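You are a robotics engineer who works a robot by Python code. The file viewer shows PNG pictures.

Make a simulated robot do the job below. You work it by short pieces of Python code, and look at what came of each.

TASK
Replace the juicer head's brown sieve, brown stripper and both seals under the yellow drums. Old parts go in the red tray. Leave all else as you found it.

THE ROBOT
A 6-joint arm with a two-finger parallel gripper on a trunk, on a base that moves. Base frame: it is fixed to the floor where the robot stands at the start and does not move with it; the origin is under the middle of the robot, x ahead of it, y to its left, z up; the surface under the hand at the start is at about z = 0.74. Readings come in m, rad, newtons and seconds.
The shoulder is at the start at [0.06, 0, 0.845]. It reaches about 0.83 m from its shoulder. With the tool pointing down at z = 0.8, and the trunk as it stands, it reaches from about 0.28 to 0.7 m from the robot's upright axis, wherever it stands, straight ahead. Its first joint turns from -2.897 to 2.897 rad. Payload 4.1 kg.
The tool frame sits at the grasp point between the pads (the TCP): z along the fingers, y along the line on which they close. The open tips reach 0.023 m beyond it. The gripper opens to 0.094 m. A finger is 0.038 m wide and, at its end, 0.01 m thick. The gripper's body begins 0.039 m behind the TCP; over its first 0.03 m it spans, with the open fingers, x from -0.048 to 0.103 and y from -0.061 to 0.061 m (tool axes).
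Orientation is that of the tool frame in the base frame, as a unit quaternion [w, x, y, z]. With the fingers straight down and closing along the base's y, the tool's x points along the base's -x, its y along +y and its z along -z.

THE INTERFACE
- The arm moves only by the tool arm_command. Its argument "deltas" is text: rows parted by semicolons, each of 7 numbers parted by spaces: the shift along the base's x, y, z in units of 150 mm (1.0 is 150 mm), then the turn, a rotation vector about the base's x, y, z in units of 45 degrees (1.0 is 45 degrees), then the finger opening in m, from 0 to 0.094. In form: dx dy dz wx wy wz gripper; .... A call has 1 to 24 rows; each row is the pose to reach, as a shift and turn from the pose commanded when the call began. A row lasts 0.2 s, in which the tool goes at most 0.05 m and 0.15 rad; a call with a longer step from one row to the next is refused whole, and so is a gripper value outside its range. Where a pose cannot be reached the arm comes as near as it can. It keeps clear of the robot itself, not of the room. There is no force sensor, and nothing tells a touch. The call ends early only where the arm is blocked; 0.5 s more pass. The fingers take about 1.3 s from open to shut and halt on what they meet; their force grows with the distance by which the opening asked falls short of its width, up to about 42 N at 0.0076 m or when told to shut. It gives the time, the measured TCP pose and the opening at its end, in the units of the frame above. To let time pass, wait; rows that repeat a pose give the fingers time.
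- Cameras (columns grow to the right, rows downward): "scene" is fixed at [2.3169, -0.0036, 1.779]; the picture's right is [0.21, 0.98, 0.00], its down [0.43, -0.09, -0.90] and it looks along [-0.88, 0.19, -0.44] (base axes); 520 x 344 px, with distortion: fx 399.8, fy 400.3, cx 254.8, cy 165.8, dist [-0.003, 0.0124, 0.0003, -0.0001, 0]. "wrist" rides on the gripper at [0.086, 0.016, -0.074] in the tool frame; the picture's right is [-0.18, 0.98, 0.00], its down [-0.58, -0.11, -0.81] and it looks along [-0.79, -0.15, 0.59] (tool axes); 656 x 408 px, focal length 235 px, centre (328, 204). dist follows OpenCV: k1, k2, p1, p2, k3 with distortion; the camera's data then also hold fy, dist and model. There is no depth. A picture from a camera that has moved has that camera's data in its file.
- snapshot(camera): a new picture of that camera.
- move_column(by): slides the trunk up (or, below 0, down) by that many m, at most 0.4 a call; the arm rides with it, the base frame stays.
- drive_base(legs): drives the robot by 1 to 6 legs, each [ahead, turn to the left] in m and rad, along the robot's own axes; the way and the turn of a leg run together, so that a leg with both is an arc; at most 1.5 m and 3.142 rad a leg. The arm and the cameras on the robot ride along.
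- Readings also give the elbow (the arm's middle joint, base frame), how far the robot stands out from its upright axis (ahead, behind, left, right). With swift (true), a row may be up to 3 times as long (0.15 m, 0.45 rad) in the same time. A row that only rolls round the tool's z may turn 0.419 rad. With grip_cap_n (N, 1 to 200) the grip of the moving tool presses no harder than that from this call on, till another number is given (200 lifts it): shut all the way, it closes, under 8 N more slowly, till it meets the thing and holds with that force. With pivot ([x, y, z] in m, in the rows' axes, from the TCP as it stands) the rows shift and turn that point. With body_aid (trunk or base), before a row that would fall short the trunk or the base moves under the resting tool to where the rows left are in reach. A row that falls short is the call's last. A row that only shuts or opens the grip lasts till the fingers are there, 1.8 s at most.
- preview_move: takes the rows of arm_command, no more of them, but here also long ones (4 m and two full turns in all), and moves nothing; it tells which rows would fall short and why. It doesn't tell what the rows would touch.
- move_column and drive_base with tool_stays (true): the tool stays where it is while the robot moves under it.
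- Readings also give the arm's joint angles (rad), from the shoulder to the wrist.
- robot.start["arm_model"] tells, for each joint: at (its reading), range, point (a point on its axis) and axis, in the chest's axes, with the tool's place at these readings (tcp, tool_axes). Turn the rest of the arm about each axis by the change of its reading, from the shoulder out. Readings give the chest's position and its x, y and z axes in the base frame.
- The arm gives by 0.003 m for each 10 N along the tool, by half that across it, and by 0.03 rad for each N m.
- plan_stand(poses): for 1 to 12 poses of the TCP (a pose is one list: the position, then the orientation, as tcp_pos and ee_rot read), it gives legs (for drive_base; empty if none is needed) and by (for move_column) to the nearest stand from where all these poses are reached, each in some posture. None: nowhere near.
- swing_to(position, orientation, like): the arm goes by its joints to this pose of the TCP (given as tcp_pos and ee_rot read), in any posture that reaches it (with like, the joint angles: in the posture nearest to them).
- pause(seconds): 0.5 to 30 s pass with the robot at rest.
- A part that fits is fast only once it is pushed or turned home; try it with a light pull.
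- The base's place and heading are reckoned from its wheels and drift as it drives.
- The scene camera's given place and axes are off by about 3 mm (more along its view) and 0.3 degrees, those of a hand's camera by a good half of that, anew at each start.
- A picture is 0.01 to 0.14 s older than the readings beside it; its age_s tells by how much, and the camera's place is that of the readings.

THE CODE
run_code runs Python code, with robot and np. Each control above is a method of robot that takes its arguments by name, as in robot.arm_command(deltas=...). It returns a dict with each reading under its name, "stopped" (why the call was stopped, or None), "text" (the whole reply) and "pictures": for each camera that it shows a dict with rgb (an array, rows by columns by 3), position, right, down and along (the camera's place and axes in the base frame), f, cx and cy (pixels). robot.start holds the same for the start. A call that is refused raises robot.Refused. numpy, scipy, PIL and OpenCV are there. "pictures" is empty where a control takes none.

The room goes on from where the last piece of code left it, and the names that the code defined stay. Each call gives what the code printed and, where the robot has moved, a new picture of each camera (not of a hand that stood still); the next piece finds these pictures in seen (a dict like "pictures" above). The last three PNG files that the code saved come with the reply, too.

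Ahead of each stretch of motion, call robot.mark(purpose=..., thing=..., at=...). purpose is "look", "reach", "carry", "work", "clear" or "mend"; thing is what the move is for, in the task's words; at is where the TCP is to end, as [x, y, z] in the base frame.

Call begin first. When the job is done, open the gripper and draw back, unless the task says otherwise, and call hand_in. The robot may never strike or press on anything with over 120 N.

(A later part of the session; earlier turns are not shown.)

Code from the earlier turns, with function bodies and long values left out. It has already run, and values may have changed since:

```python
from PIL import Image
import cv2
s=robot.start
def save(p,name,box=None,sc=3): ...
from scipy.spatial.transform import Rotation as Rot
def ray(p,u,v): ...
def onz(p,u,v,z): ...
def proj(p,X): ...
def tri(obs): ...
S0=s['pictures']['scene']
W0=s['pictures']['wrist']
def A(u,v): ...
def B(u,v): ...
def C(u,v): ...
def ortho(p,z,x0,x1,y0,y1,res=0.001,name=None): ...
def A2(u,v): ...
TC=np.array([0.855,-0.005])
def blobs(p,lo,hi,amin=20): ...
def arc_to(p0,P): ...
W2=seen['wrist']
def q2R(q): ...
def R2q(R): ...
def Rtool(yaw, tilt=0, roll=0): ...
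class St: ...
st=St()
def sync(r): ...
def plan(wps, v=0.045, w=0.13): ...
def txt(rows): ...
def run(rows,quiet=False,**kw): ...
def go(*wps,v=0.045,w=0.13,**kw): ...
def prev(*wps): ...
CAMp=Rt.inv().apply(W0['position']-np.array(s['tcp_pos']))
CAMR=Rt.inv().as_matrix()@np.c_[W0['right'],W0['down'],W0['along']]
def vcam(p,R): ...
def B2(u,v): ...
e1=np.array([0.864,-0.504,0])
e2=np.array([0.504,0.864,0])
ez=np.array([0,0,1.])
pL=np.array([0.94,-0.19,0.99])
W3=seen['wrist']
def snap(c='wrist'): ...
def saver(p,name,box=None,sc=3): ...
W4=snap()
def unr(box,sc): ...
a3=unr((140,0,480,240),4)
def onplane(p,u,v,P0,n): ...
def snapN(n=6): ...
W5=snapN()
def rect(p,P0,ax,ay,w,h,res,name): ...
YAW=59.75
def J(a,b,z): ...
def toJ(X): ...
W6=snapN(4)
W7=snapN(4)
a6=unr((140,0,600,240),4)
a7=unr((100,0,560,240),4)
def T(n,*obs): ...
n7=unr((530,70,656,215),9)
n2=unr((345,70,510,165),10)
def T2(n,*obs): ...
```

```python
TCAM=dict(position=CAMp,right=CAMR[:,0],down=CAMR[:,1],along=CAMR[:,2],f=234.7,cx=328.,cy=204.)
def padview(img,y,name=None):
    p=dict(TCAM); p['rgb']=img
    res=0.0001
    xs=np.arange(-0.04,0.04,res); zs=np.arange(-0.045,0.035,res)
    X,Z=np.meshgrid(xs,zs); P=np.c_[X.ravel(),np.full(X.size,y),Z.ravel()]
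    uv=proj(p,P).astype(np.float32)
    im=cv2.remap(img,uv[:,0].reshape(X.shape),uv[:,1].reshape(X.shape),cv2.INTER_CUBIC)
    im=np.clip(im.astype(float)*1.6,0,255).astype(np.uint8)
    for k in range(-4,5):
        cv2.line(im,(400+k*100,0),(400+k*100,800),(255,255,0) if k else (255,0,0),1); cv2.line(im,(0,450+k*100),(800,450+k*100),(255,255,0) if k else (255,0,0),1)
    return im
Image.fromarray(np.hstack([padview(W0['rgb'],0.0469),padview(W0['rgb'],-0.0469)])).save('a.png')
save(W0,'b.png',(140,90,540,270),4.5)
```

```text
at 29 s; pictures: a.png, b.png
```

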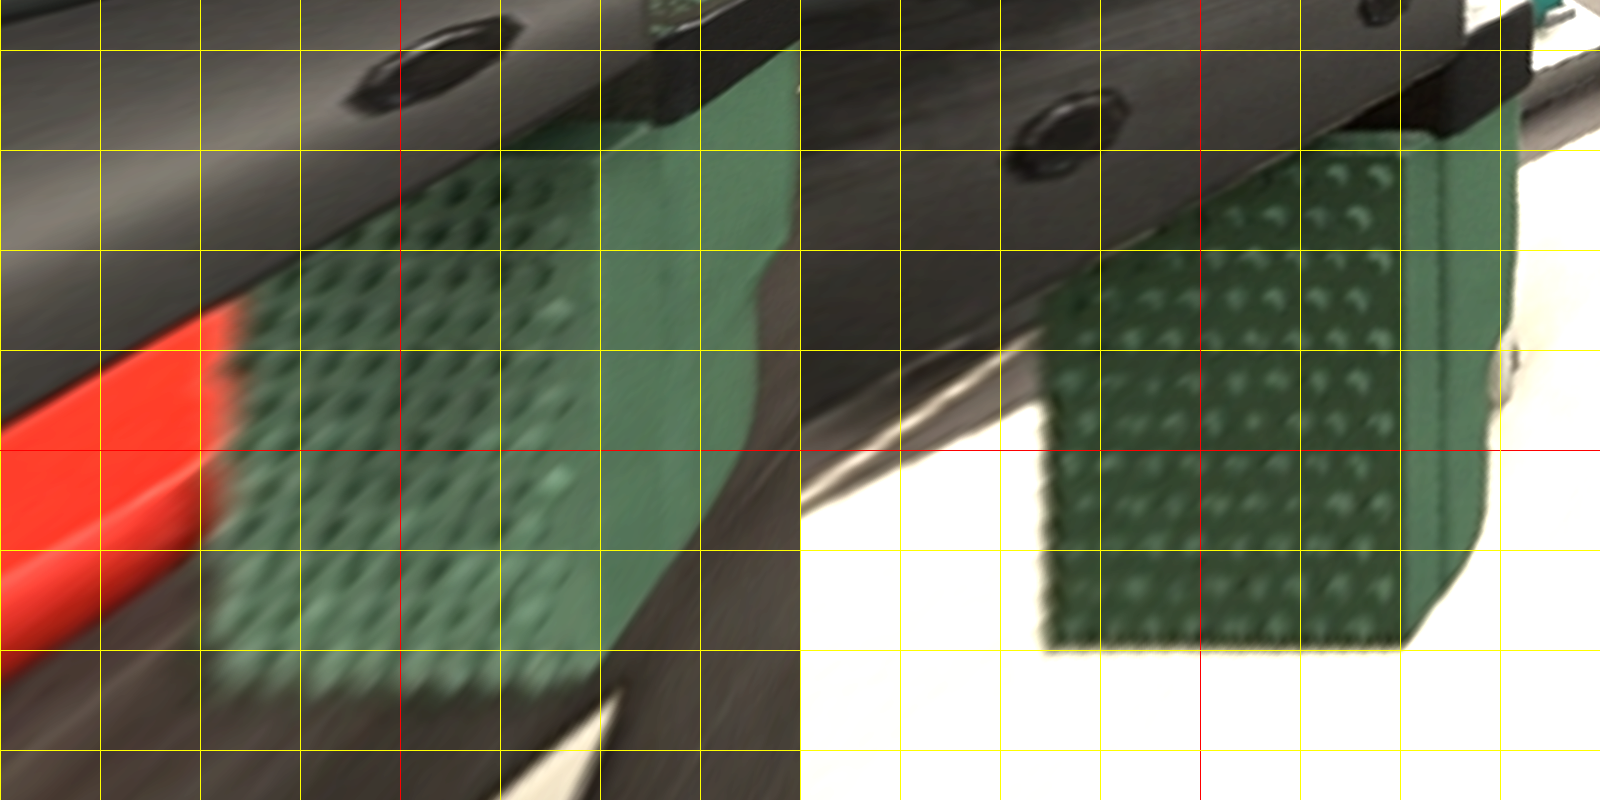

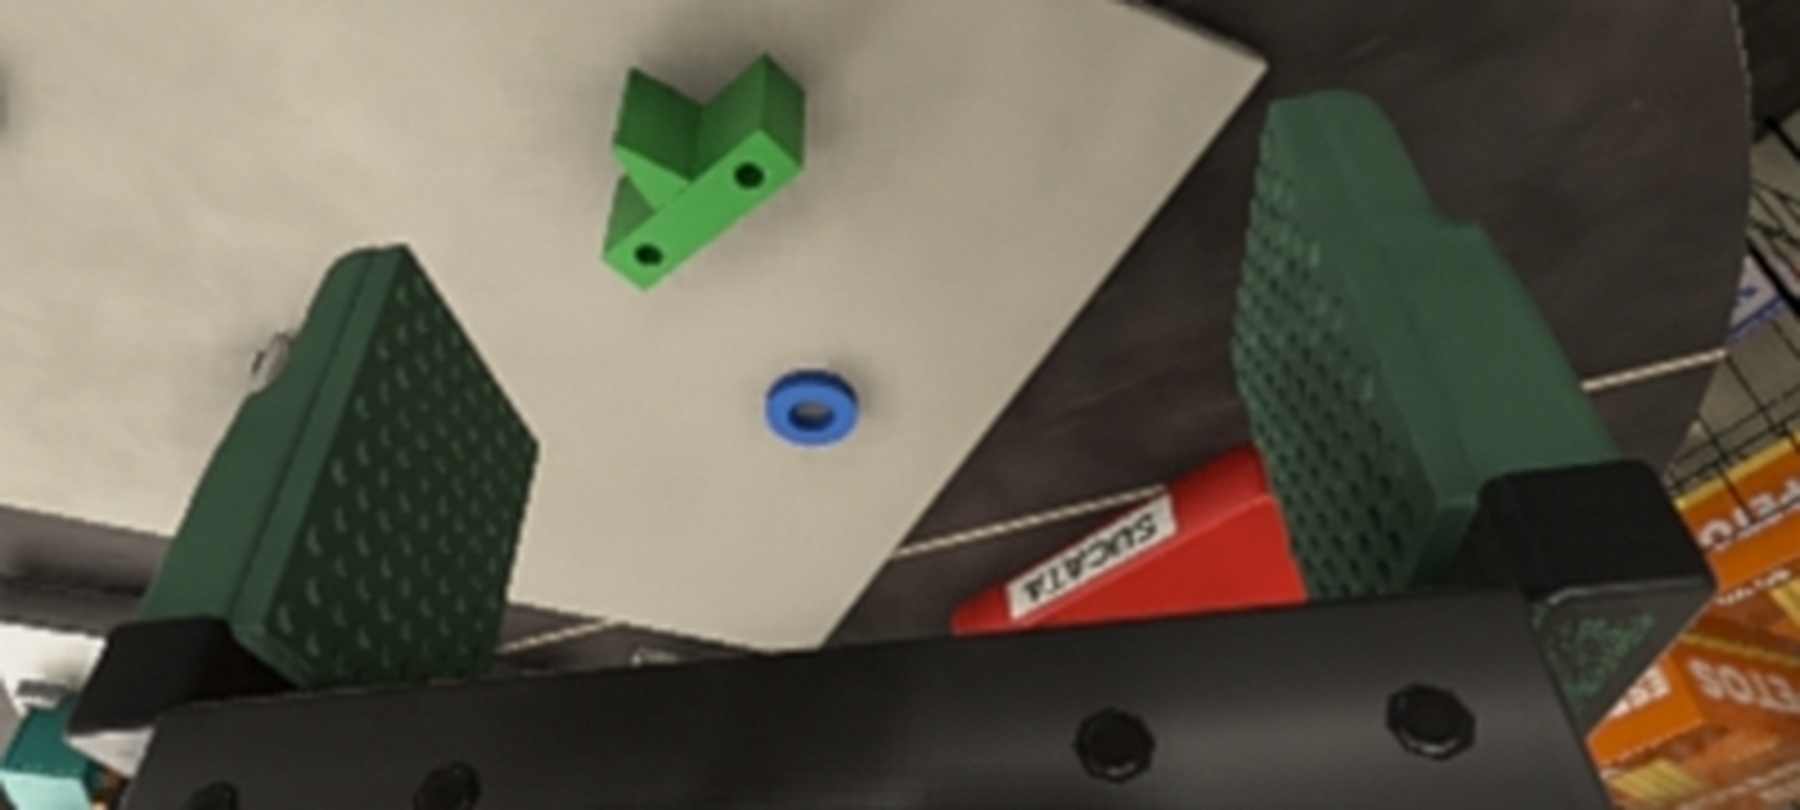

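```python
CAMp=np.array([0.086,0.016,-0.074])
def toolof(W):
    M=np.c_[W['right'],W['down'],W['along']]; R=Rot.from_matrix(M@CAMR.T)
    return W['position']-R.apply(CAMp),R
cm=[(W3,[0.87,-0.25,1.02],Rtool(60,8)),(W4,pL,Rtool(62,34)),(W5,[1.055,-0.165,0.975],Rtool(45,51)),(W6,J(0.05,-0.06,0.97),Rtool(YAW)),(W7,J(0,-0.115,0.93),Rtool(YAW))]
for W,p,R in cm:
    pp,RR_=toolof(W); print(((pp-p)*1000).round(1),np.degrees((RR_*R.inv()).as_rotvec()).round(2), ((np.array(W['tcp'])-p)*1000).round(1) if 'tcp' in W else '')
print(toolof(W0)[0],s['tcp_pos'],s['arm_model']['tcp'])
print(st.r['text'])
q=robot.snapshot(camera='wrist'); print(q['text'],q['pictures']['wrist']['position'],W7['position'])
```

```text
[ 0.1 -2.2  1.3] [0.06 0.26 0.1 ] 
[-2.4 -1.4 -0.6] [-0.2  -0.04 -0.03] [-1.8 -0.9 -1.5]
[-1.2 -2.8  1.5] [0.05 0.09 0.24] [ 0.3 -2.4 -0.1]
[-2.1 -0.9  1.4] [0.17 0.01 0.05] [-0.9 -1.6 -1.2]
[ 0.3 -2.9  1.5] [ 0.27 -0.16  0.02] [ 0.8 -2.8  0.5]
[0.4514 0.1993 0.971 ] [0.4529, 0.1991, 0.9703] [0.4525, 0.1987, 0.125]
time: 28.6
tcp_pos: [0.8723, -0.3207, 0.9305]
ee_rot: [0.002, -0.497, 0.868, 0.001]
gripper_width: 0.0938
joint angles: [1.946, 0.604, 0.0, 1.384, 0.002, 1.15, -0.36]
elbow: [0.623, -0.5258, 1.2127]
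joints allow a turn about the tool's z of: [3.316, -2.618]
trunk travel left (down, up): [-0.405, 0.185]
robot x, y, heading: [0.5136, -0.6833, 2.631]
stands out: [0.256, 0.257, 0.268, 0.542]
chest position: [0.515, -0.6867, 0.9751]
chest axes: [[-0.8721, 0.4894, 0.0002], [-0.4894, -0.8721, 0.0003], [0.0003, 0.0001, 1.0]]
taken [ 0.8145 -0.3873  1.005 ] [ 0.8145 -0.3873  1.005 ]
at 29 s; pictures: none, as the robot has not moved
```

```python
YS=YAW-90
robot.mark(purpose='reach',thing='brown sieve',at=J(-0.034,-0.082,0.845).tolist())
r=go((J(-0.034,-0.101,0.89),Rtool(YS),0.05))
W8=snapN(6)
def saveg(p,name,box,sc,gam=1.0):
    q=dict(p); q['rgb']=(255*(p['rgb']/255.)**gam).astype(np.uint8); saver(q,name,box,sc)
saveg(W8,'a.png',(120,0,560,240),4,0.8)
saveg(W8,'b.png',(260,0,400,150),8,0.5)
print(toJ(toolof(W8)[0]),toJ(W8['position']))
```

```text
t 31.5 tcp [0.847, -0.2885, 0.8894] err mm [-2.2  0.1 -0.6] deg [-0.19  0.17 -0.24] grip 0.0502 stop None {"joints allow a turn about the tool's z of": [1.571, -4.189]}
[-0.0357 -0.1015  0.8902] [-0.1217 -0.0849  0.9642]
at 31 s; pictures: scene, wrist, a.png, b.png
```

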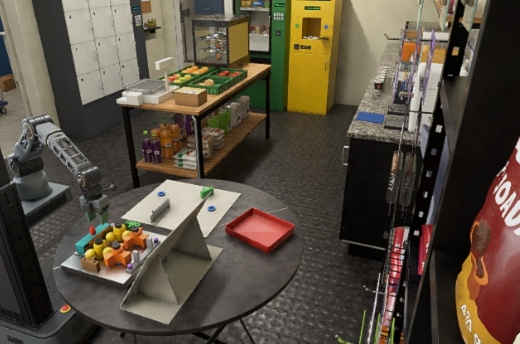

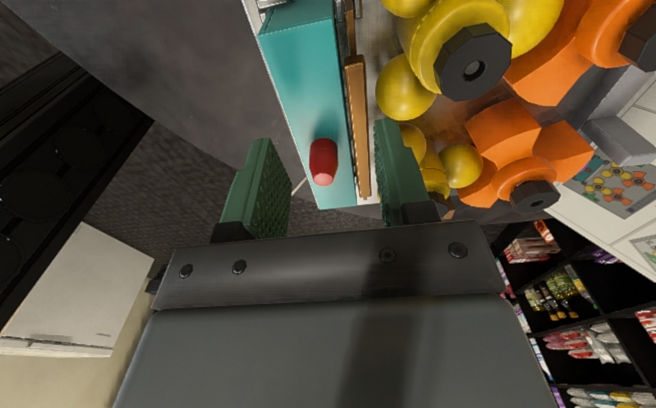

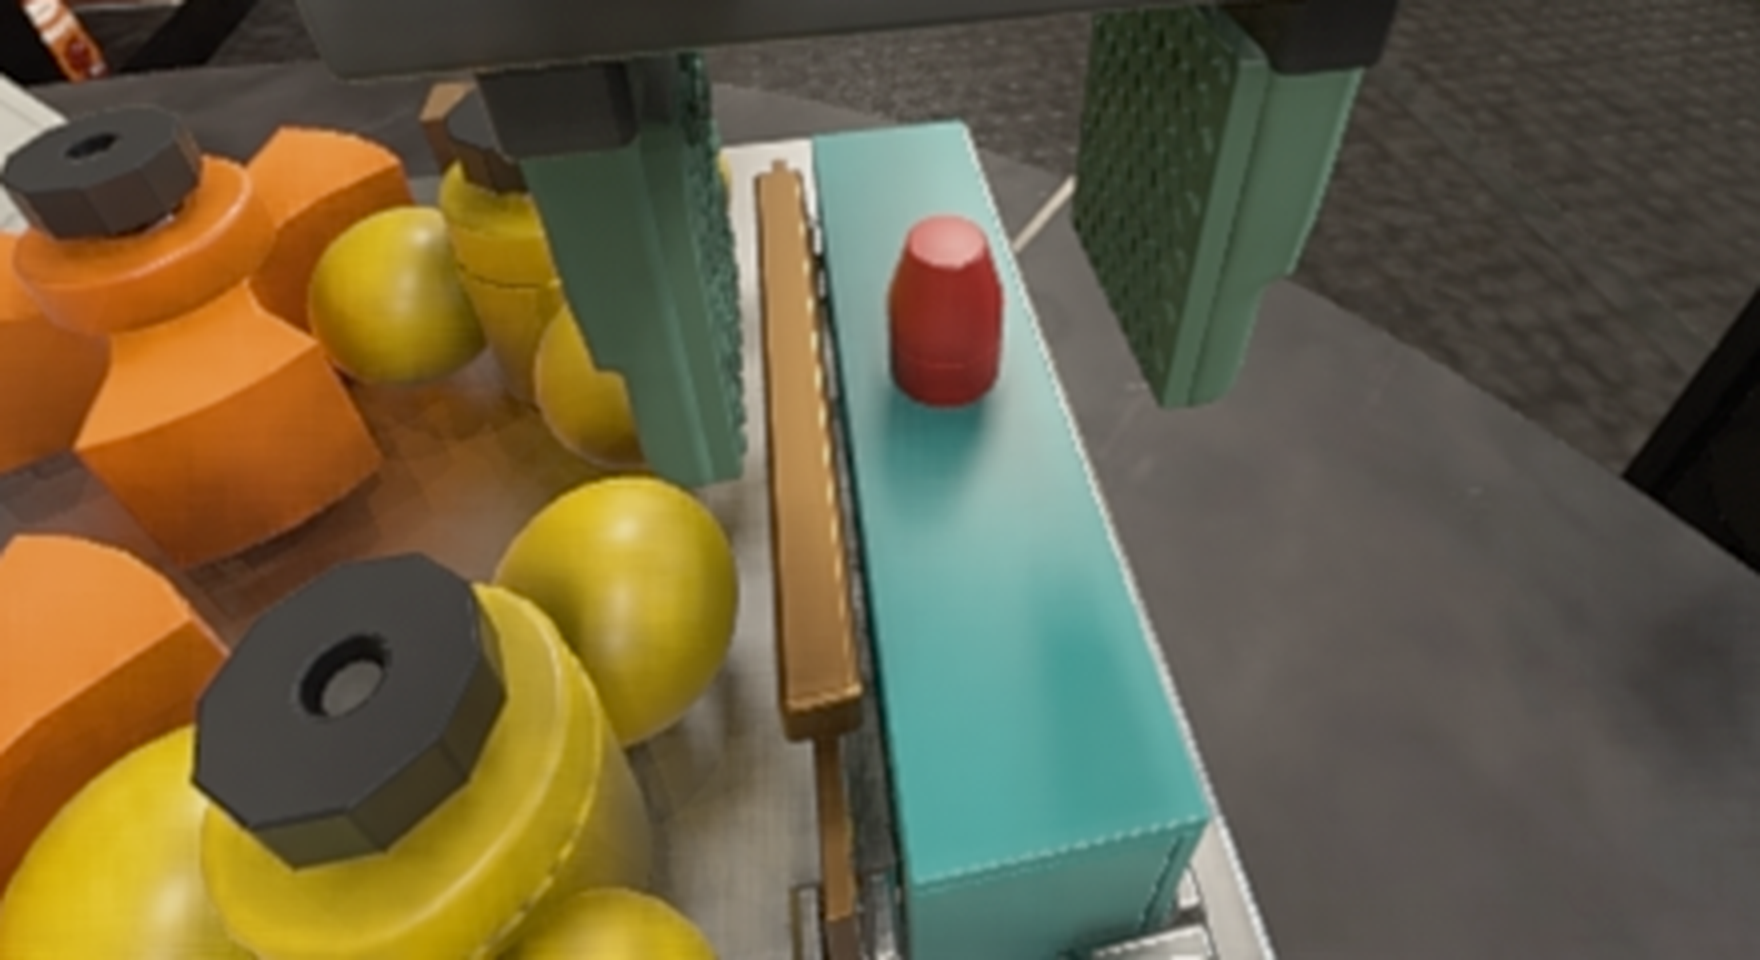

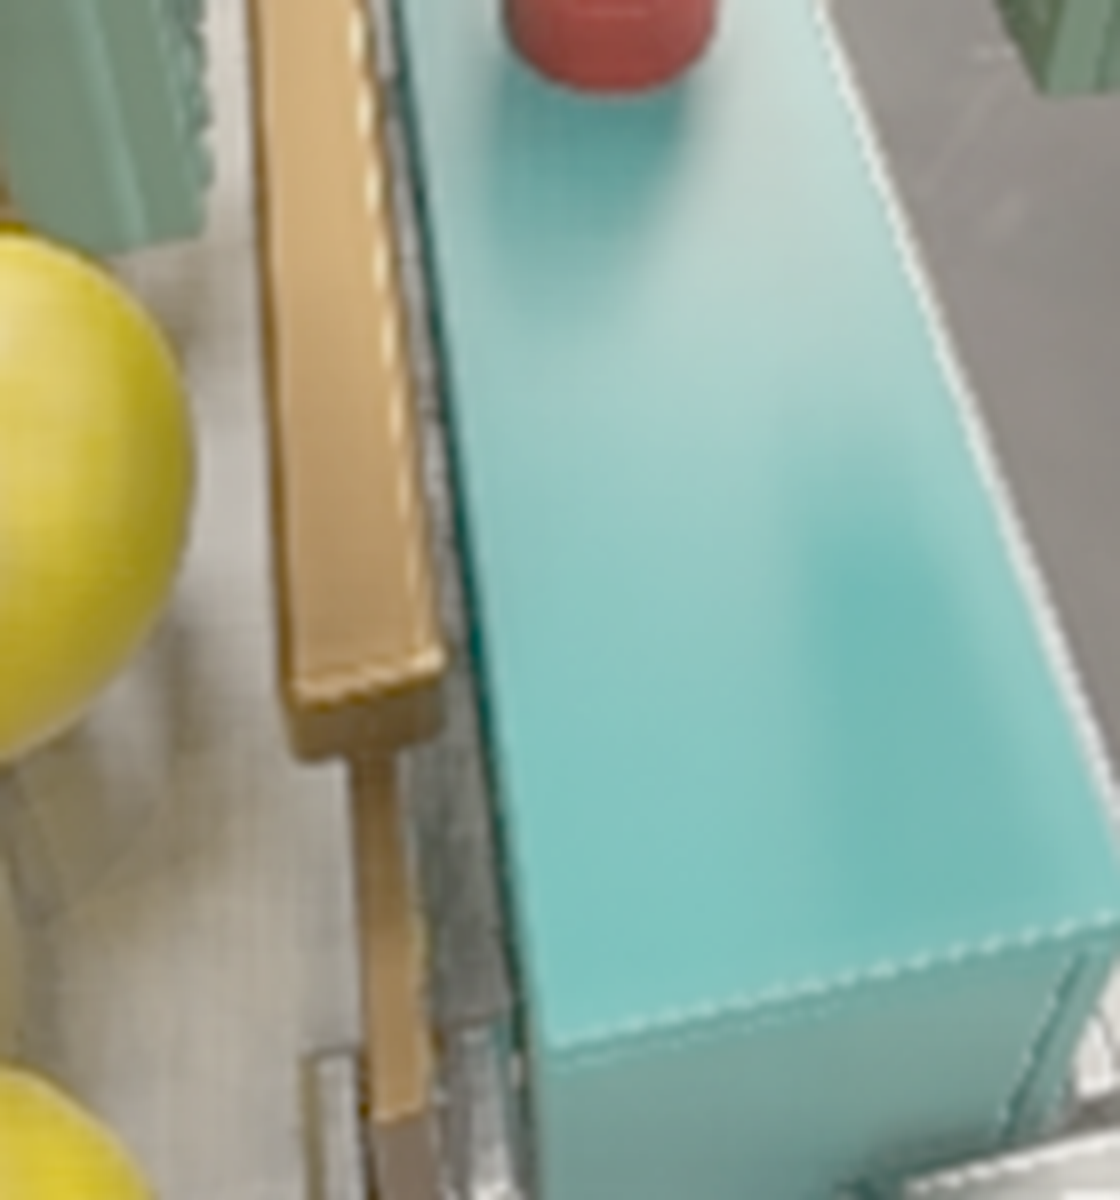

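```python
from scipy.optimize import least_squares
a8=unr((120,0,560,240),4)
V={'2':(W2,B2),'3':(W3,a3),'6':(W6,a6),'7':(W7,a7),'8':(W8,a8)}
OBS={
'nutYR':{'3':(960,672),'6':(1085,523),'7':(1066,200),'2':(376,587)},
'nutYL':{'3':(493,767),'6':(532,616),'7':(596,256),'8':(345,675)},
'nutOR':{'3':(836,430),'6':(1036,274),'7':(991,43),'8':(91,146)},
'nutOL':{'3':(475,488),'7':(624,80),'2':(673,617)},
'gfar':{'3':(233,770),'6':(317,617),'2':(758,481)},
'gnear':{'6':(218,821),'7':(320,445),'2':(712,417)},
'bfar':{'3':(1103,602),'6':(1309,457)},
'bnear':{'3':(1205,746),'6':(1373,604),'2':(294,541)},
'trFL':{'7':(444,806),'2':(459,293),'8':(1206,820)},
'trFR':{'7':(1315,634),'2':(166,411),'8':(963,121)},
'trBR':{'7':(1228,463),'2':(258,473),'6':(1252,878),'8':(813,137)},
'trBL':{'7':(484,588),'2':(533,375),'8':(912,886)},
'red':{'7':(889,517),'8':(947,241)},
'railBR':{'7':(1116,412),'6':(1136,806),'8':(756,175)},
'railFR':{'7':(1137,442),'6':(1146,855),'8':(798,171)},
'railFL':{'7':(588,535),'8':(860,688)},
'railBL':{'7':(593,492),'8':(783,704),'6':(497,941)},
'svR':{'7':(1203,446),'6':(1234,830),'8':(779,160)},
'svL':{'7':(502,566),'8':(841,917)},
'plFR':{'7':(1590,769),'2':(92,350)},
'plBR':{'6':(1225,244),'3':(935,389),'7':(1138,90)},
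'otip':{'6':(954,470),'7':(925,203),'3':(777,622),'8':(317,343)},
'obot':{'6':(962,547),'7':(922,297),'3':(775,699),'8':(381,463)},
'otip2':{'6':(879,389),'7':(847,150),'3':(690,543),'8':(77,445)},
}
obs={n:{k:V[k][1](*uv) for k,uv in d.items()} for n,d in OBS.items()}
views={k:v[0] for k,v in V.items()}
def adj(W,he,dv):
    p,R=toolof(W)
    R2=Rot.from_rotvec(dv[3:])*R; p2=p+dv[:3]
    M=R2.as_matrix()@Rot.from_rotvec(he[3:]).as_matrix()@CAMR
    q=dict(W); q.update(position=p2+R2.apply(CAMp+he[:3]),right=M[:,0],down=M[:,1],along=M[:,2]); return q
def BA(views,obs,sp=0.0008,sr=np.radians(0.1),spx=0.5,he0=np.zeros(6),she=(0.002,np.radians(0.2)),verbose=True):
    ks=list(views); ns=[n for n in obs if sum(k in views for k in obs[n])>1]
    X0=[tri([(views[k],*uv) for k,uv in obs[n].items() if k in views])[0] for n in ns]
    def un(x): return x[:6],x[6:6+6*len(ks)].reshape(-1,6),x[6+6*len(ks):].reshape(-1,3)
    def res(x,split=False):
        he,dv,X=un(x); C_={k:adj(views[k],he,dv[i]) for i,k in enumerate(ks)}; out=[];lab=[]
        for k in ks:
            idx=[i for i,n in enumerate(ns) if k in obs[n]]
            if not idx: continue
            out.append((proj(C_[k],X[idx])-np.array([obs[ns[i]][k] for i in idx]))/spx); lab+=[(ns[i],k) for i in idx]
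        out=np.vstack(out)
        if split: return out*spx,lab,C_
        out=out/np.sqrt(np.sqrt(1+(out**2).sum(1,keepdims=True)/4))
        return np.r_[out.ravel(),(he-he0)[:3]/she[0],(he-he0)[3:]/she[1],(dv[:,:3]/sp).ravel(),(dv[:,3:]/sr).ravel()]
    sol=least_squares(res,np.r_[he0,np.zeros(6*len(ks)),np.ravel(X0)],x_scale=0.001)
    he,dv,X=un(sol.x); e,lab,C_=res(sol.x,True)
    if verbose:
        print('rms px',np.sqrt((e**2).mean()).round(2),'he',(he[:3]*1000).round(1),np.degrees(he[3:]).round(2))
        for i,k in enumerate(ks): print(k,(dv[i,:3]*1000).round(1),np.degrees(dv[i,3:]).round(2))
        print([(l,x.round(1).tolist()) for l,x in zip(lab,e) if np.abs(x).max()>1])
    return he,C_,dict(zip(ns,X))
he,CV,PT=BA(views,obs)
for n,X in PT.items(): print(n,toJ(X))
```

```text
rms px 0.38 he [ 1.8  1.  -0.4] [-0.   -0.22  0.09]
2 [ 0.3 -0.1  0.9] [-0.02 -0.06 -0.07]
3 [-0.6 -0.2 -0.5] [-0.01  0.11 -0.06]
6 [ 0.6  0.7 -0.1] [ 0.03 -0.09 -0.1 ]
7 [-0.4 -0.7 -0. ] [-0.    0.04  0.01]
8 [ 0.   0.2 -0.3] [-0.01 -0.04  0.21]
[(('nutOL', '2'), [0.4, 1.3]), (('otip', '3'), [-1.2, 0.0]), (('railBR', '7'), [-1.4, 0.1]), (('railFR', '8'), [1.3, 0.4])]
nutYR [ 0.0534 -0.0316  0.855 ]
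nutYL [-0.062  -0.0296  0.8533]
nutOR [0.0544 0.0501 0.8541]
nutOL [-0.0615  0.0536  0.8513]
gfar [-0.1338  0.0047  0.8138]
gnear [-0.1342 -0.0393  0.8133]
bfar [0.1246 0.0012 0.8159]
bnear [ 0.1244 -0.0419  0.8156]
trFL [-0.0842 -0.129   0.8212]
trFR [ 0.0741 -0.1309  0.8238]
trBR [ 0.0748 -0.092   0.8236]
trBL [-0.0843 -0.0903  0.8221]
red [-0.0042 -0.1107  0.8544]
railBR [ 0.0546 -0.0776  0.8283]
railFR [ 0.055  -0.0863  0.8286]
railFL [-0.0631 -0.0868  0.8288]
railBL [-0.0633 -0.0766  0.8288]
svR [ 0.0748 -0.0824  0.8172]
svL [-0.0839 -0.0812  0.8152]
plFR [ 0.1436 -0.148   0.7729]
plBR [0.1508 0.1446 0.7659]
otip [0.0246 0.0111 0.8219]
obot [0.0242 0.0113 0.7833]
otip2 [0.0049 0.0433 0.8231]
at 31 s; pictures: none, as the robot has not moved
```

```python
HE=he.copy()
def cal(W): return adj(W,HE,np.zeros(6))
def tcam():
    M=Rot.from_rotvec(HE[3:]).as_matrix()@CAMR
    return dict(position=CAMp+HE[:3],right=M[:,0],down=M[:,1],along=M[:,2],f=234.7,cx=328.,cy=204.)
st.p=st.p+np.array([-0.001,-0.0014,0.0005])   # mean offset of my first reading
def look(n=4):
    W=snapN(n); p,R=toolof(W); W['cmd']=st.p.copy(); W['cmdR']=st.R
    print('cam-tool J',toJ(p),'read J',toJ(st.r['tcp_pos']),'cmd J',toJ(st.p),'rot err',np.degrees((R*st.R.inv()).as_rotvec()).round(2))
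    return W
def over(W,pts,name,box,sc,gam=0.8,lines=(),c=True):
    p=cal(W) if c else W
    x0,y0,x1,y1=box
    im=Image.fromarray((255*(W['rgb']/255.)**gam).astype(np.uint8)).crop(box); im=np.array(im.resize((int(im.width*sc),int(im.height*sc)),Image.LANCZOS).rotate(180))
    f=lambda uv:(int(round((x1-uv[0]-0.5)*sc)),int(round((y1-uv[1]-0.5)*sc)))
    if len(pts):
        for uv in proj(p,np.array(pts)): cv2.drawMarker(im,f(uv),(255,0,255),cv2.MARKER_CROSS,12,1)
    for L in lines:
        U=proj(p,np.array(L))
        for i in range(len(U)-1): cv2.line(im,f(U[i]),f(U[i+1]),(255,0,255),1,cv2.LINE_AA)
    Image.fromarray(im).save(name)
YS=YAW-90-0.3
r=go((J(-0.036,-0.0817,0.872),Rtool(YS),0.019),(J(-0.036,-0.0817,0.857),None,None,0.015))
W9=look()
over(W9,list(PT.values()),'a.png',(220,0,480,240),5)
```

```text
t 32.3 tcp [0.8563, -0.2679, 0.8567] err mm [-0.9  3.  -0.3] deg [-0.19  0.17  0.06] grip 0.0196 stop None {"joints allow a turn about the tool's z of": [1.571, -4.189]}
cam-tool J [-0.0387 -0.0801  0.8568] read J [-0.0383 -0.0796  0.8567] cmd J [-0.036  -0.0817  0.857 ] rot err [-0.22  0.08  0.09]
at 32 s; pictures: scene, wrist, a.png
```

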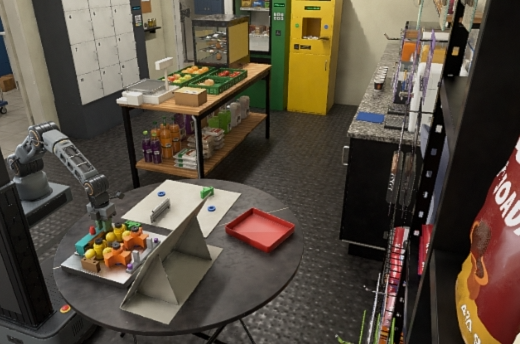

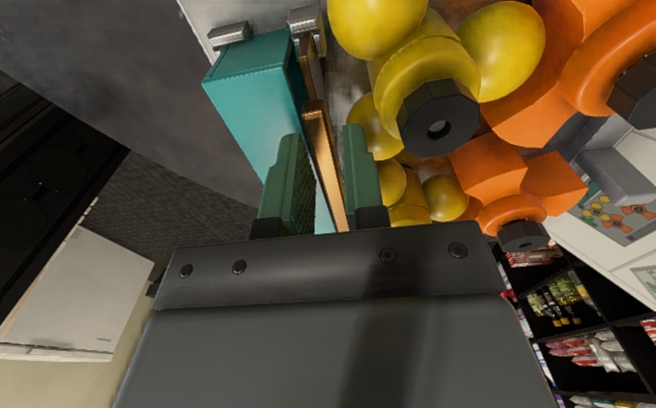

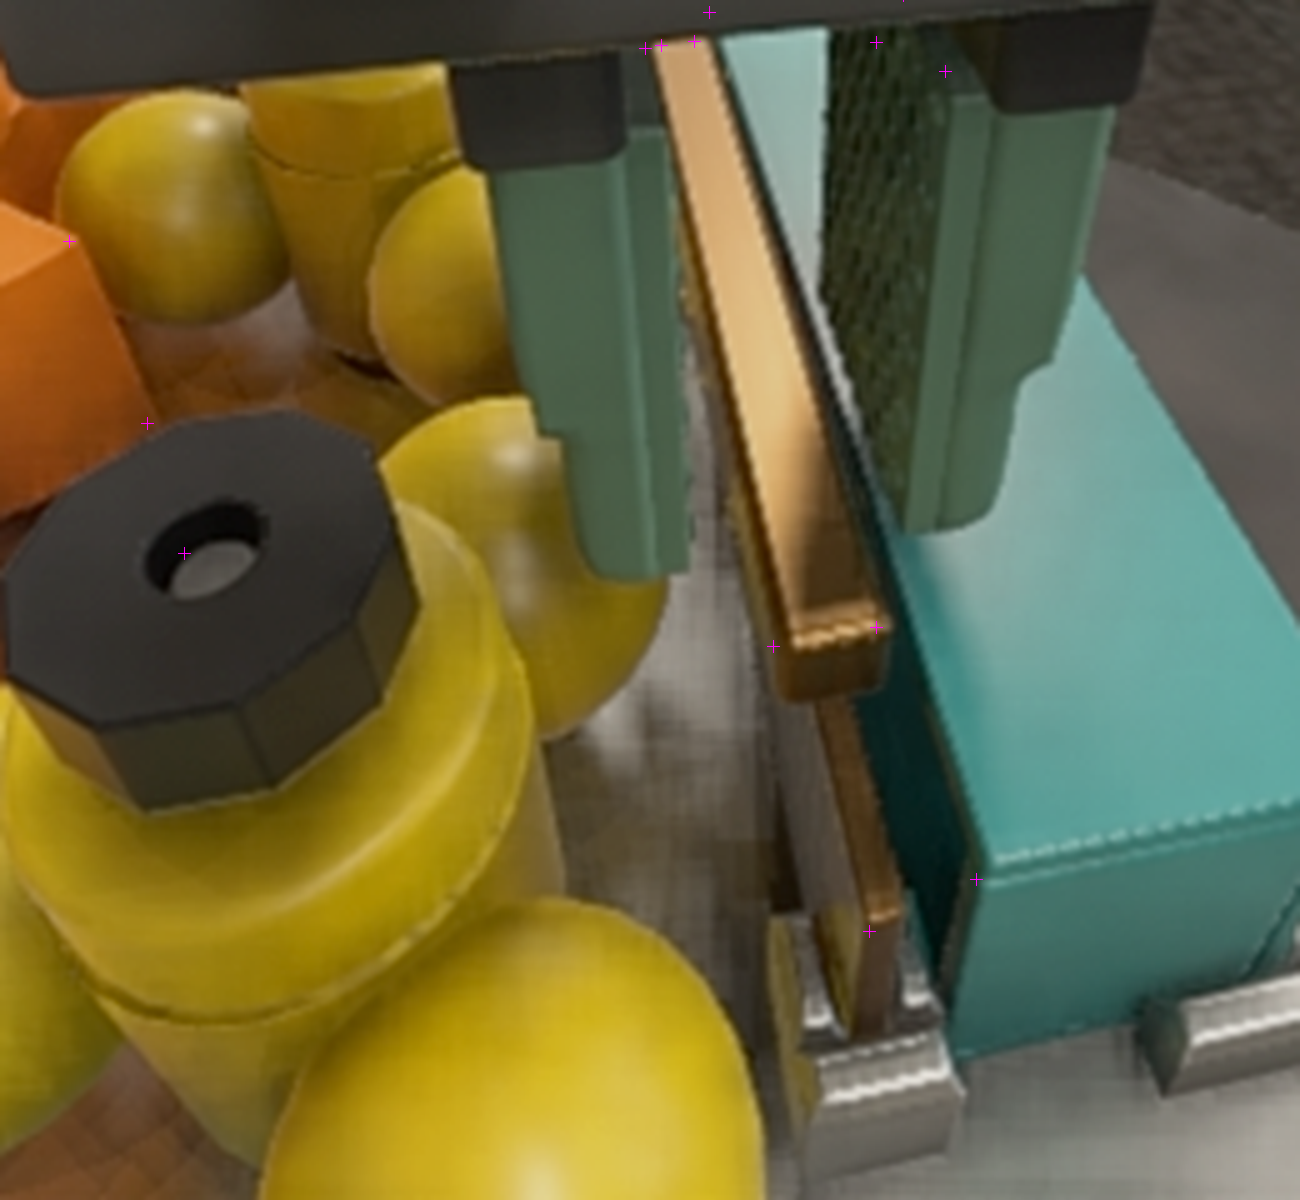

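```python
def add(k,W,f,d):
    views[k]=W
    for n,uv in d.items(): obs.setdefault(n,{})[k]=f(*uv)
add('9',W9,unr((220,0,480,240),5),dict(nutYL=(206,549),railFL=(888,622),railBL=(787,640),svL=(884,914),trBL=(984,862),otip=(76,240)))
obs['nutOR']['9']=(521,229.5)
he,CV,PT=BA(views,obs); HE=he.copy()
for n,X in PT.items(): print(n,toJ(X))
def tool_from_cam(C_):
    M=np.c_[C_['right'],C_['down'],C_['along']]; t=tcam(); R=Rot.from_matrix(M@np.c_[t['right'],t['down'],t['along']].T)
    return C_['position']-R.apply(t['position']),R
print(toJ(tool_from_cam(CV['9'])[0]))
```

```text
rms px 1.16 he [ 2.4  1.  -0.4] [-0.03 -0.22  0.1 ]
2 [ 0.4 -0.1  0.9] [-0.02 -0.06 -0.07]
3 [-0.6 -0.2 -0.4] [-0.01  0.1  -0.06]
6 [ 0.6  0.7 -0.2] [ 0.03 -0.09 -0.09]
7 [-0.5 -0.7 -0.2] [-0.01  0.05  0.  ]
8 [ 0.2 -0.6 -0.6] [-0.06 -0.02  0.28]
9 [-0.2  0.8  0.5] [ 0.04 -0.04 -0.07]
[(('nutOL', '2'), [0.4, 1.3]), (('otip', '3'), [-1.2, 0.4]), (('railBR', '7'), [-1.5, 0.1]), (('railFR', '8'), [1.2, 0.3]), (('nutOR', '9'), [2.8, 13.7])]
nutYR [ 0.0534 -0.0321  0.8546]
nutYL [-0.0622 -0.0301  0.8529]
nutOR [0.0547 0.0502 0.8529]
nutOL [-0.0616  0.0531  0.851 ]
gfar [-0.134   0.0042  0.8136]
gnear [-0.1344 -0.0399  0.8131]
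bfar [0.1248 0.0008 0.8153]
bnear [ 0.1245 -0.0424  0.8151]
trFL [-0.0843 -0.1296  0.821 ]
trFR [ 0.0741 -0.1315  0.8234]
trBR [ 0.0748 -0.0926  0.8231]
trBL [-0.0843 -0.0909  0.822 ]
red [-0.0043 -0.1112  0.854 ]
railBR [ 0.0547 -0.0781  0.8278]
railFR [ 0.0549 -0.0869  0.8281]
railFL [-0.0634 -0.0875  0.8284]
railBL [-0.0635 -0.0772  0.8285]
svR [ 0.0748 -0.0829  0.8167]
svL [-0.0841 -0.0821  0.8155]
plFR [ 0.1436 -0.1486  0.7725]
plBR [0.151  0.1447 0.7651]
otip [0.0246 0.0111 0.8215]
obot [0.0241 0.0108 0.7828]
otip2 [0.0049 0.0429 0.8226]
[-0.0393 -0.0795  0.8573]
at 32 s; pictures: none, as the robot has not moved
```

```python
del obs['nutOR']['9']
he,CV,PT=BA(views,obs,verbose=False); HE=he.copy()
def dJ(a,b,z): return st.p+a*e1+b*e2+z*ez
r=go((dJ(0.001,-0.003,-0.003),None,None),(dJ(0.001,-0.003,-0.0118),None,None,0.01))
W10=look()
over(W10,list(PT.values()),'a.png',(220,0,480,240),5)
```

```text
t 32.9 tcp [0.8557, -0.2725, 0.8461] err mm [-0.9  1.5  0.9] deg [-0.19  0.17  0.06] grip 0.0195 stop None {"joints allow a turn about the tool's z of": [1.571, -4.189]}
cam-tool J [-0.0368 -0.0832  0.8465] read J [-0.0365 -0.0839  0.8461] cmd J [-0.035  -0.0847  0.8452] rot err [-0.18  0.13  0.06]
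at 33 s; pictures: scene, wrist, a.png
```

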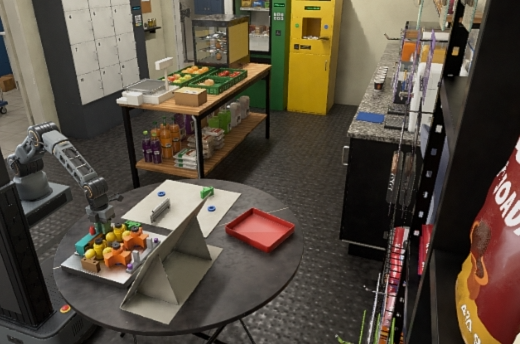

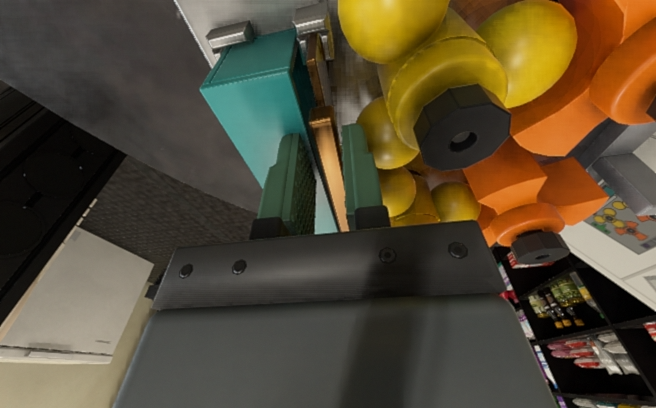

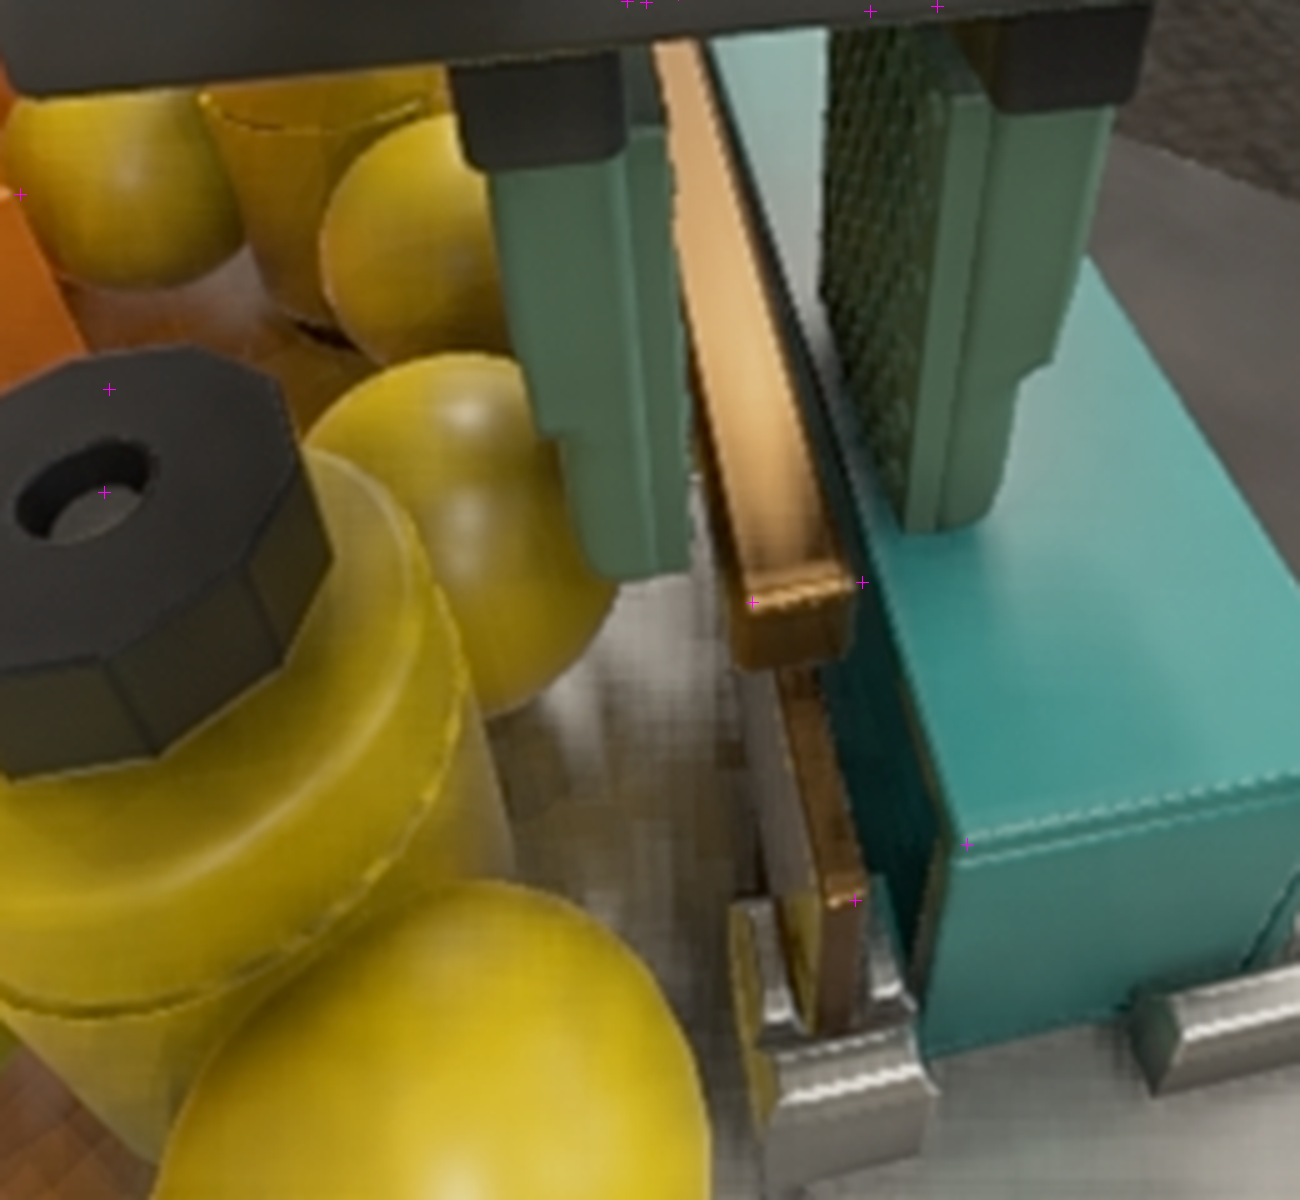

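```python
r=go((dJ(0,0.001,-0.0013),None,None),(None,None,0.0))
W11=look(); G_sieve=dict(cmd=st.p.copy(),R=st.R)
robot.mark(purpose='work',thing='brown sieve',at=dJ(0,0,0.06).tolist())
r=go((dJ(0,0,0.015),None,None,0.005))
W12=look()
over(W11,list(PT.values()),'a.png',(220,0,480,240),4)
over(W12,list(PT.values()),'b.png',(220,0,480,240),4)
```

```text
t 33.8 tcp [0.8568, -0.2712, 0.8453] err mm [-0.3  2.   1.4] deg [-0.19  0.17  0.06] grip 0.0116 stop None {"joints allow a turn about the tool's z of": [1.571, -4.189]}
cam-tool J [-0.0364 -0.0827  0.8464] read J [-0.0363 -0.0822  0.8453] cmd J [-0.035  -0.0837  0.8439] rot err [-0.17  0.12  0.05]
t 34.9 tcp [0.8561, -0.2712, 0.8589] err mm [-1.  2.  0.] deg [-0.19  0.17  0.06] grip 0.0113 stop None {"joints allow a turn about the tool's z of": [1.571, -4.189]}
cam-tool J [-0.0377 -0.0819  0.8585] read J [-0.0369 -0.0825  0.8589] cmd J [-0.035  -0.0837  0.8589] rot err [-0.13  0.21  0.09]
at 35 s; pictures: scene, wrist, a.png, b.png
```

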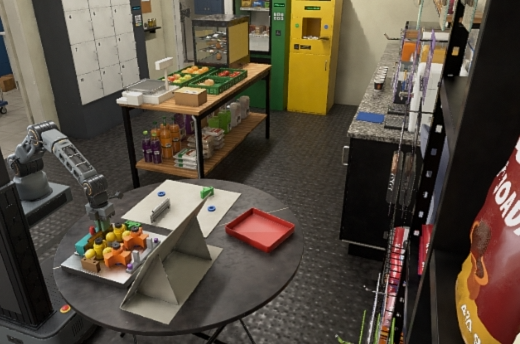

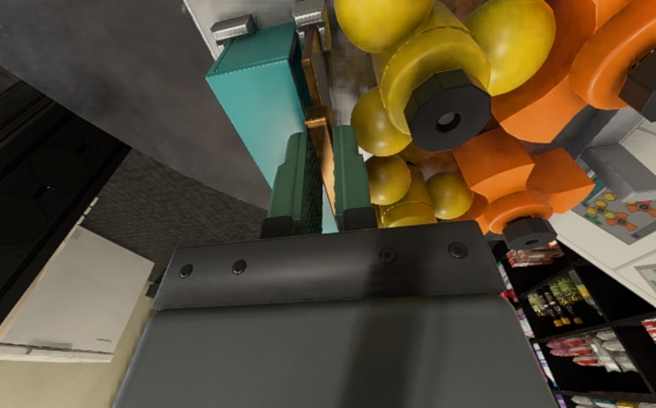

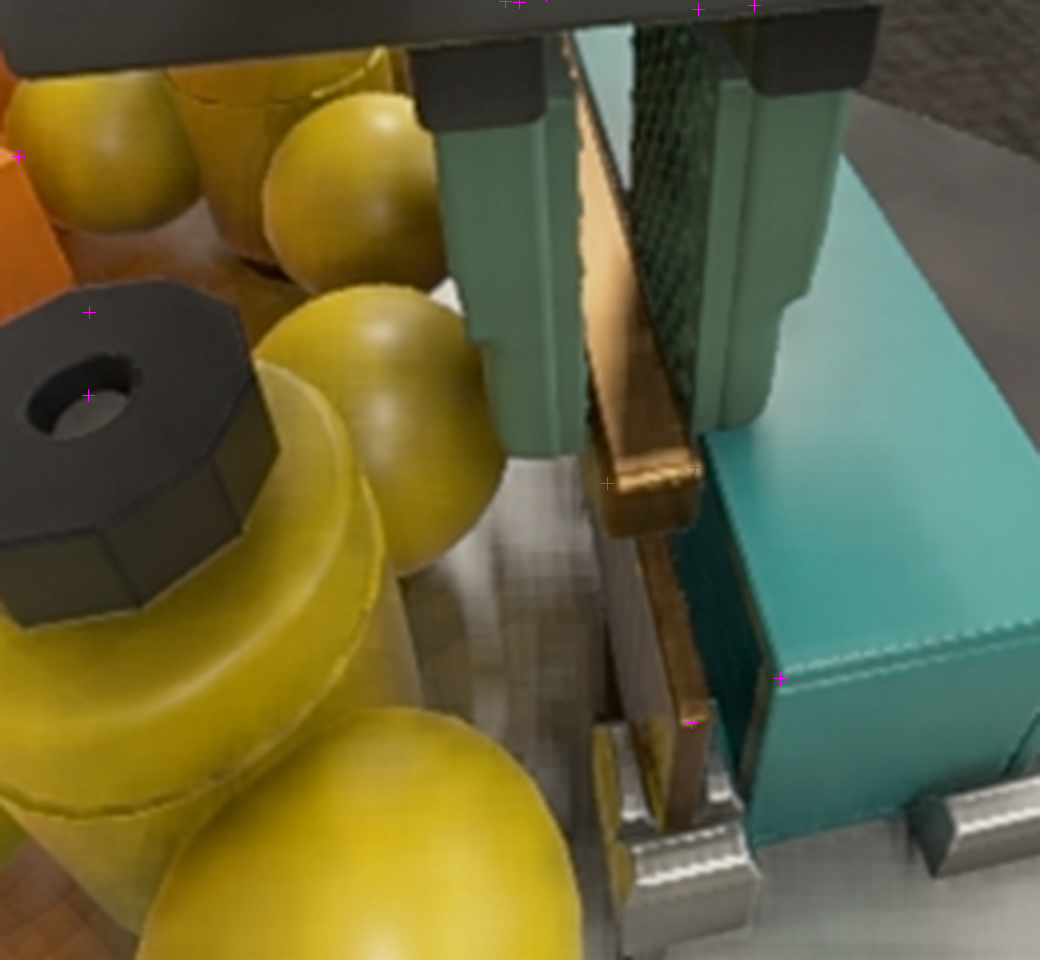

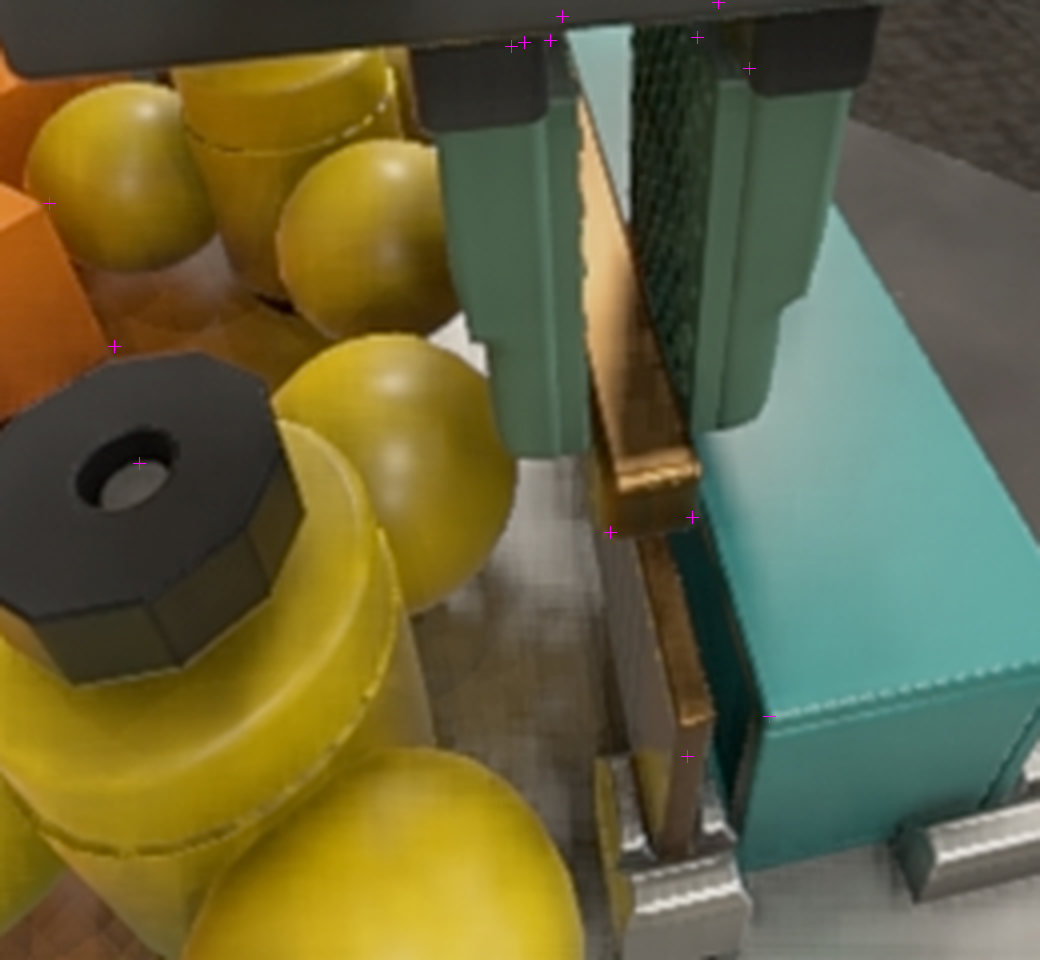

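```python
robot.mark(purpose='carry',thing='brown sieve',at=[0.79,0.29,0.81])
r=go((dJ(0,0,0.03),None,None,0.015),(dJ(0,0,0.095),None,None,0.035))
W13=look()
# world -> map(odom now)
def fit2(P,Q):
    P=np.array(P)[:,:2];Q=np.array(Q)[:,:2];a=P-P.mean(0);b=Q-Q.mean(0)
    th=np.arctan2((a[:,0]*b[:,1]-a[:,1]*b[:,0]).sum(),(a*b).sum()); Rm=np.array([[np.cos(th),-np.sin(th)],[np.sin(th),np.cos(th)]])
    t=Q.mean(0)-Rm@P.mean(0); return th,Rm,t,(P@Rm.T+t-Q)
Pw=[onz(S0,*B(485,350),0.853),onz(S0,*B(680,185),0.853),onz(S0,*B(660,395),0.853),onz(S0,*B(848,232),0.853),onz(S0,*A(1005,217),0.746),onz(S0,*A(828,438),0.746),onz(S0,*A(858,291),0.752)]
Qm=[PT['nutYR'],PT['nutYL'],PT['nutOR'],PT['nutOL'],onz(cal(W2),*B2(1668,490),0.746),onz(cal(W2),*B2(1037,607),0.746),onz(cal(W7),611,192.5,0.752)]
thw,Rw,tw,res_=fit2(Pw,Qm); print(np.degrees(thw),tw,(res_*1000).round(0))
w2m=lambda P:np.r_[Rw@np.array(P)[:2]+tw,np.array(P)[2:]]
TCm=w2m(TC); print('table centre',TCm,'robot radius',np.linalg.norm(TCm-np.array([0.5136,-0.6833])),'foot',w2m([0.66,-0.386]))
for z in (0.775,0.785):
    print([w2m(onz(S0,*A(*uv),z)) for uv in [(1068,287),(1273,372),(1140,487),(925,380)]])
saver(W4,'a.png',(460,30,610,130),8)
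```

```text
t 36.1 tcp [0.8568, -0.2709, 0.9528] err mm [-0.3  2.3 -1.1] deg [-0.16  0.28  0.06] grip 0.0113 stop None {"joints allow a turn about the tool's z of": [1.571, -4.189]}
cam-tool J [-0.0355 -0.0825  0.9546] read J [-0.0364 -0.0819  0.9528] cmd J [-0.035  -0.0837  0.9539] rot err [-0.18  0.13  0.09]
2.0798988511657934 [-0.0189  0.0181] [[ 2.  1.]
 [-2.  0.]
 [ 0.  0.]
 [ 2. -1.]
 [-0. -1.]
 [ 2. -5.]
 [-3.  5.]]
table centre [0.8357 0.0441] robot radius 0.7955348401242689 foot [ 0.6546 -0.3437]
[array([0.7118, 0.3736, 0.775 ]), array([0.8819, 0.5271, 0.775 ]), array([1.0205, 0.3786, 0.775 ]), array([0.8402, 0.2241, 0.775 ])]
[array([0.7276, 0.3708, 0.785 ]), array([0.896 , 0.5228, 0.785 ]), array([1.0332, 0.3759, 0.785 ]), array([0.8547, 0.2229, 0.785 ])]
at 36 s; pictures: scene, wrist, a.png
```

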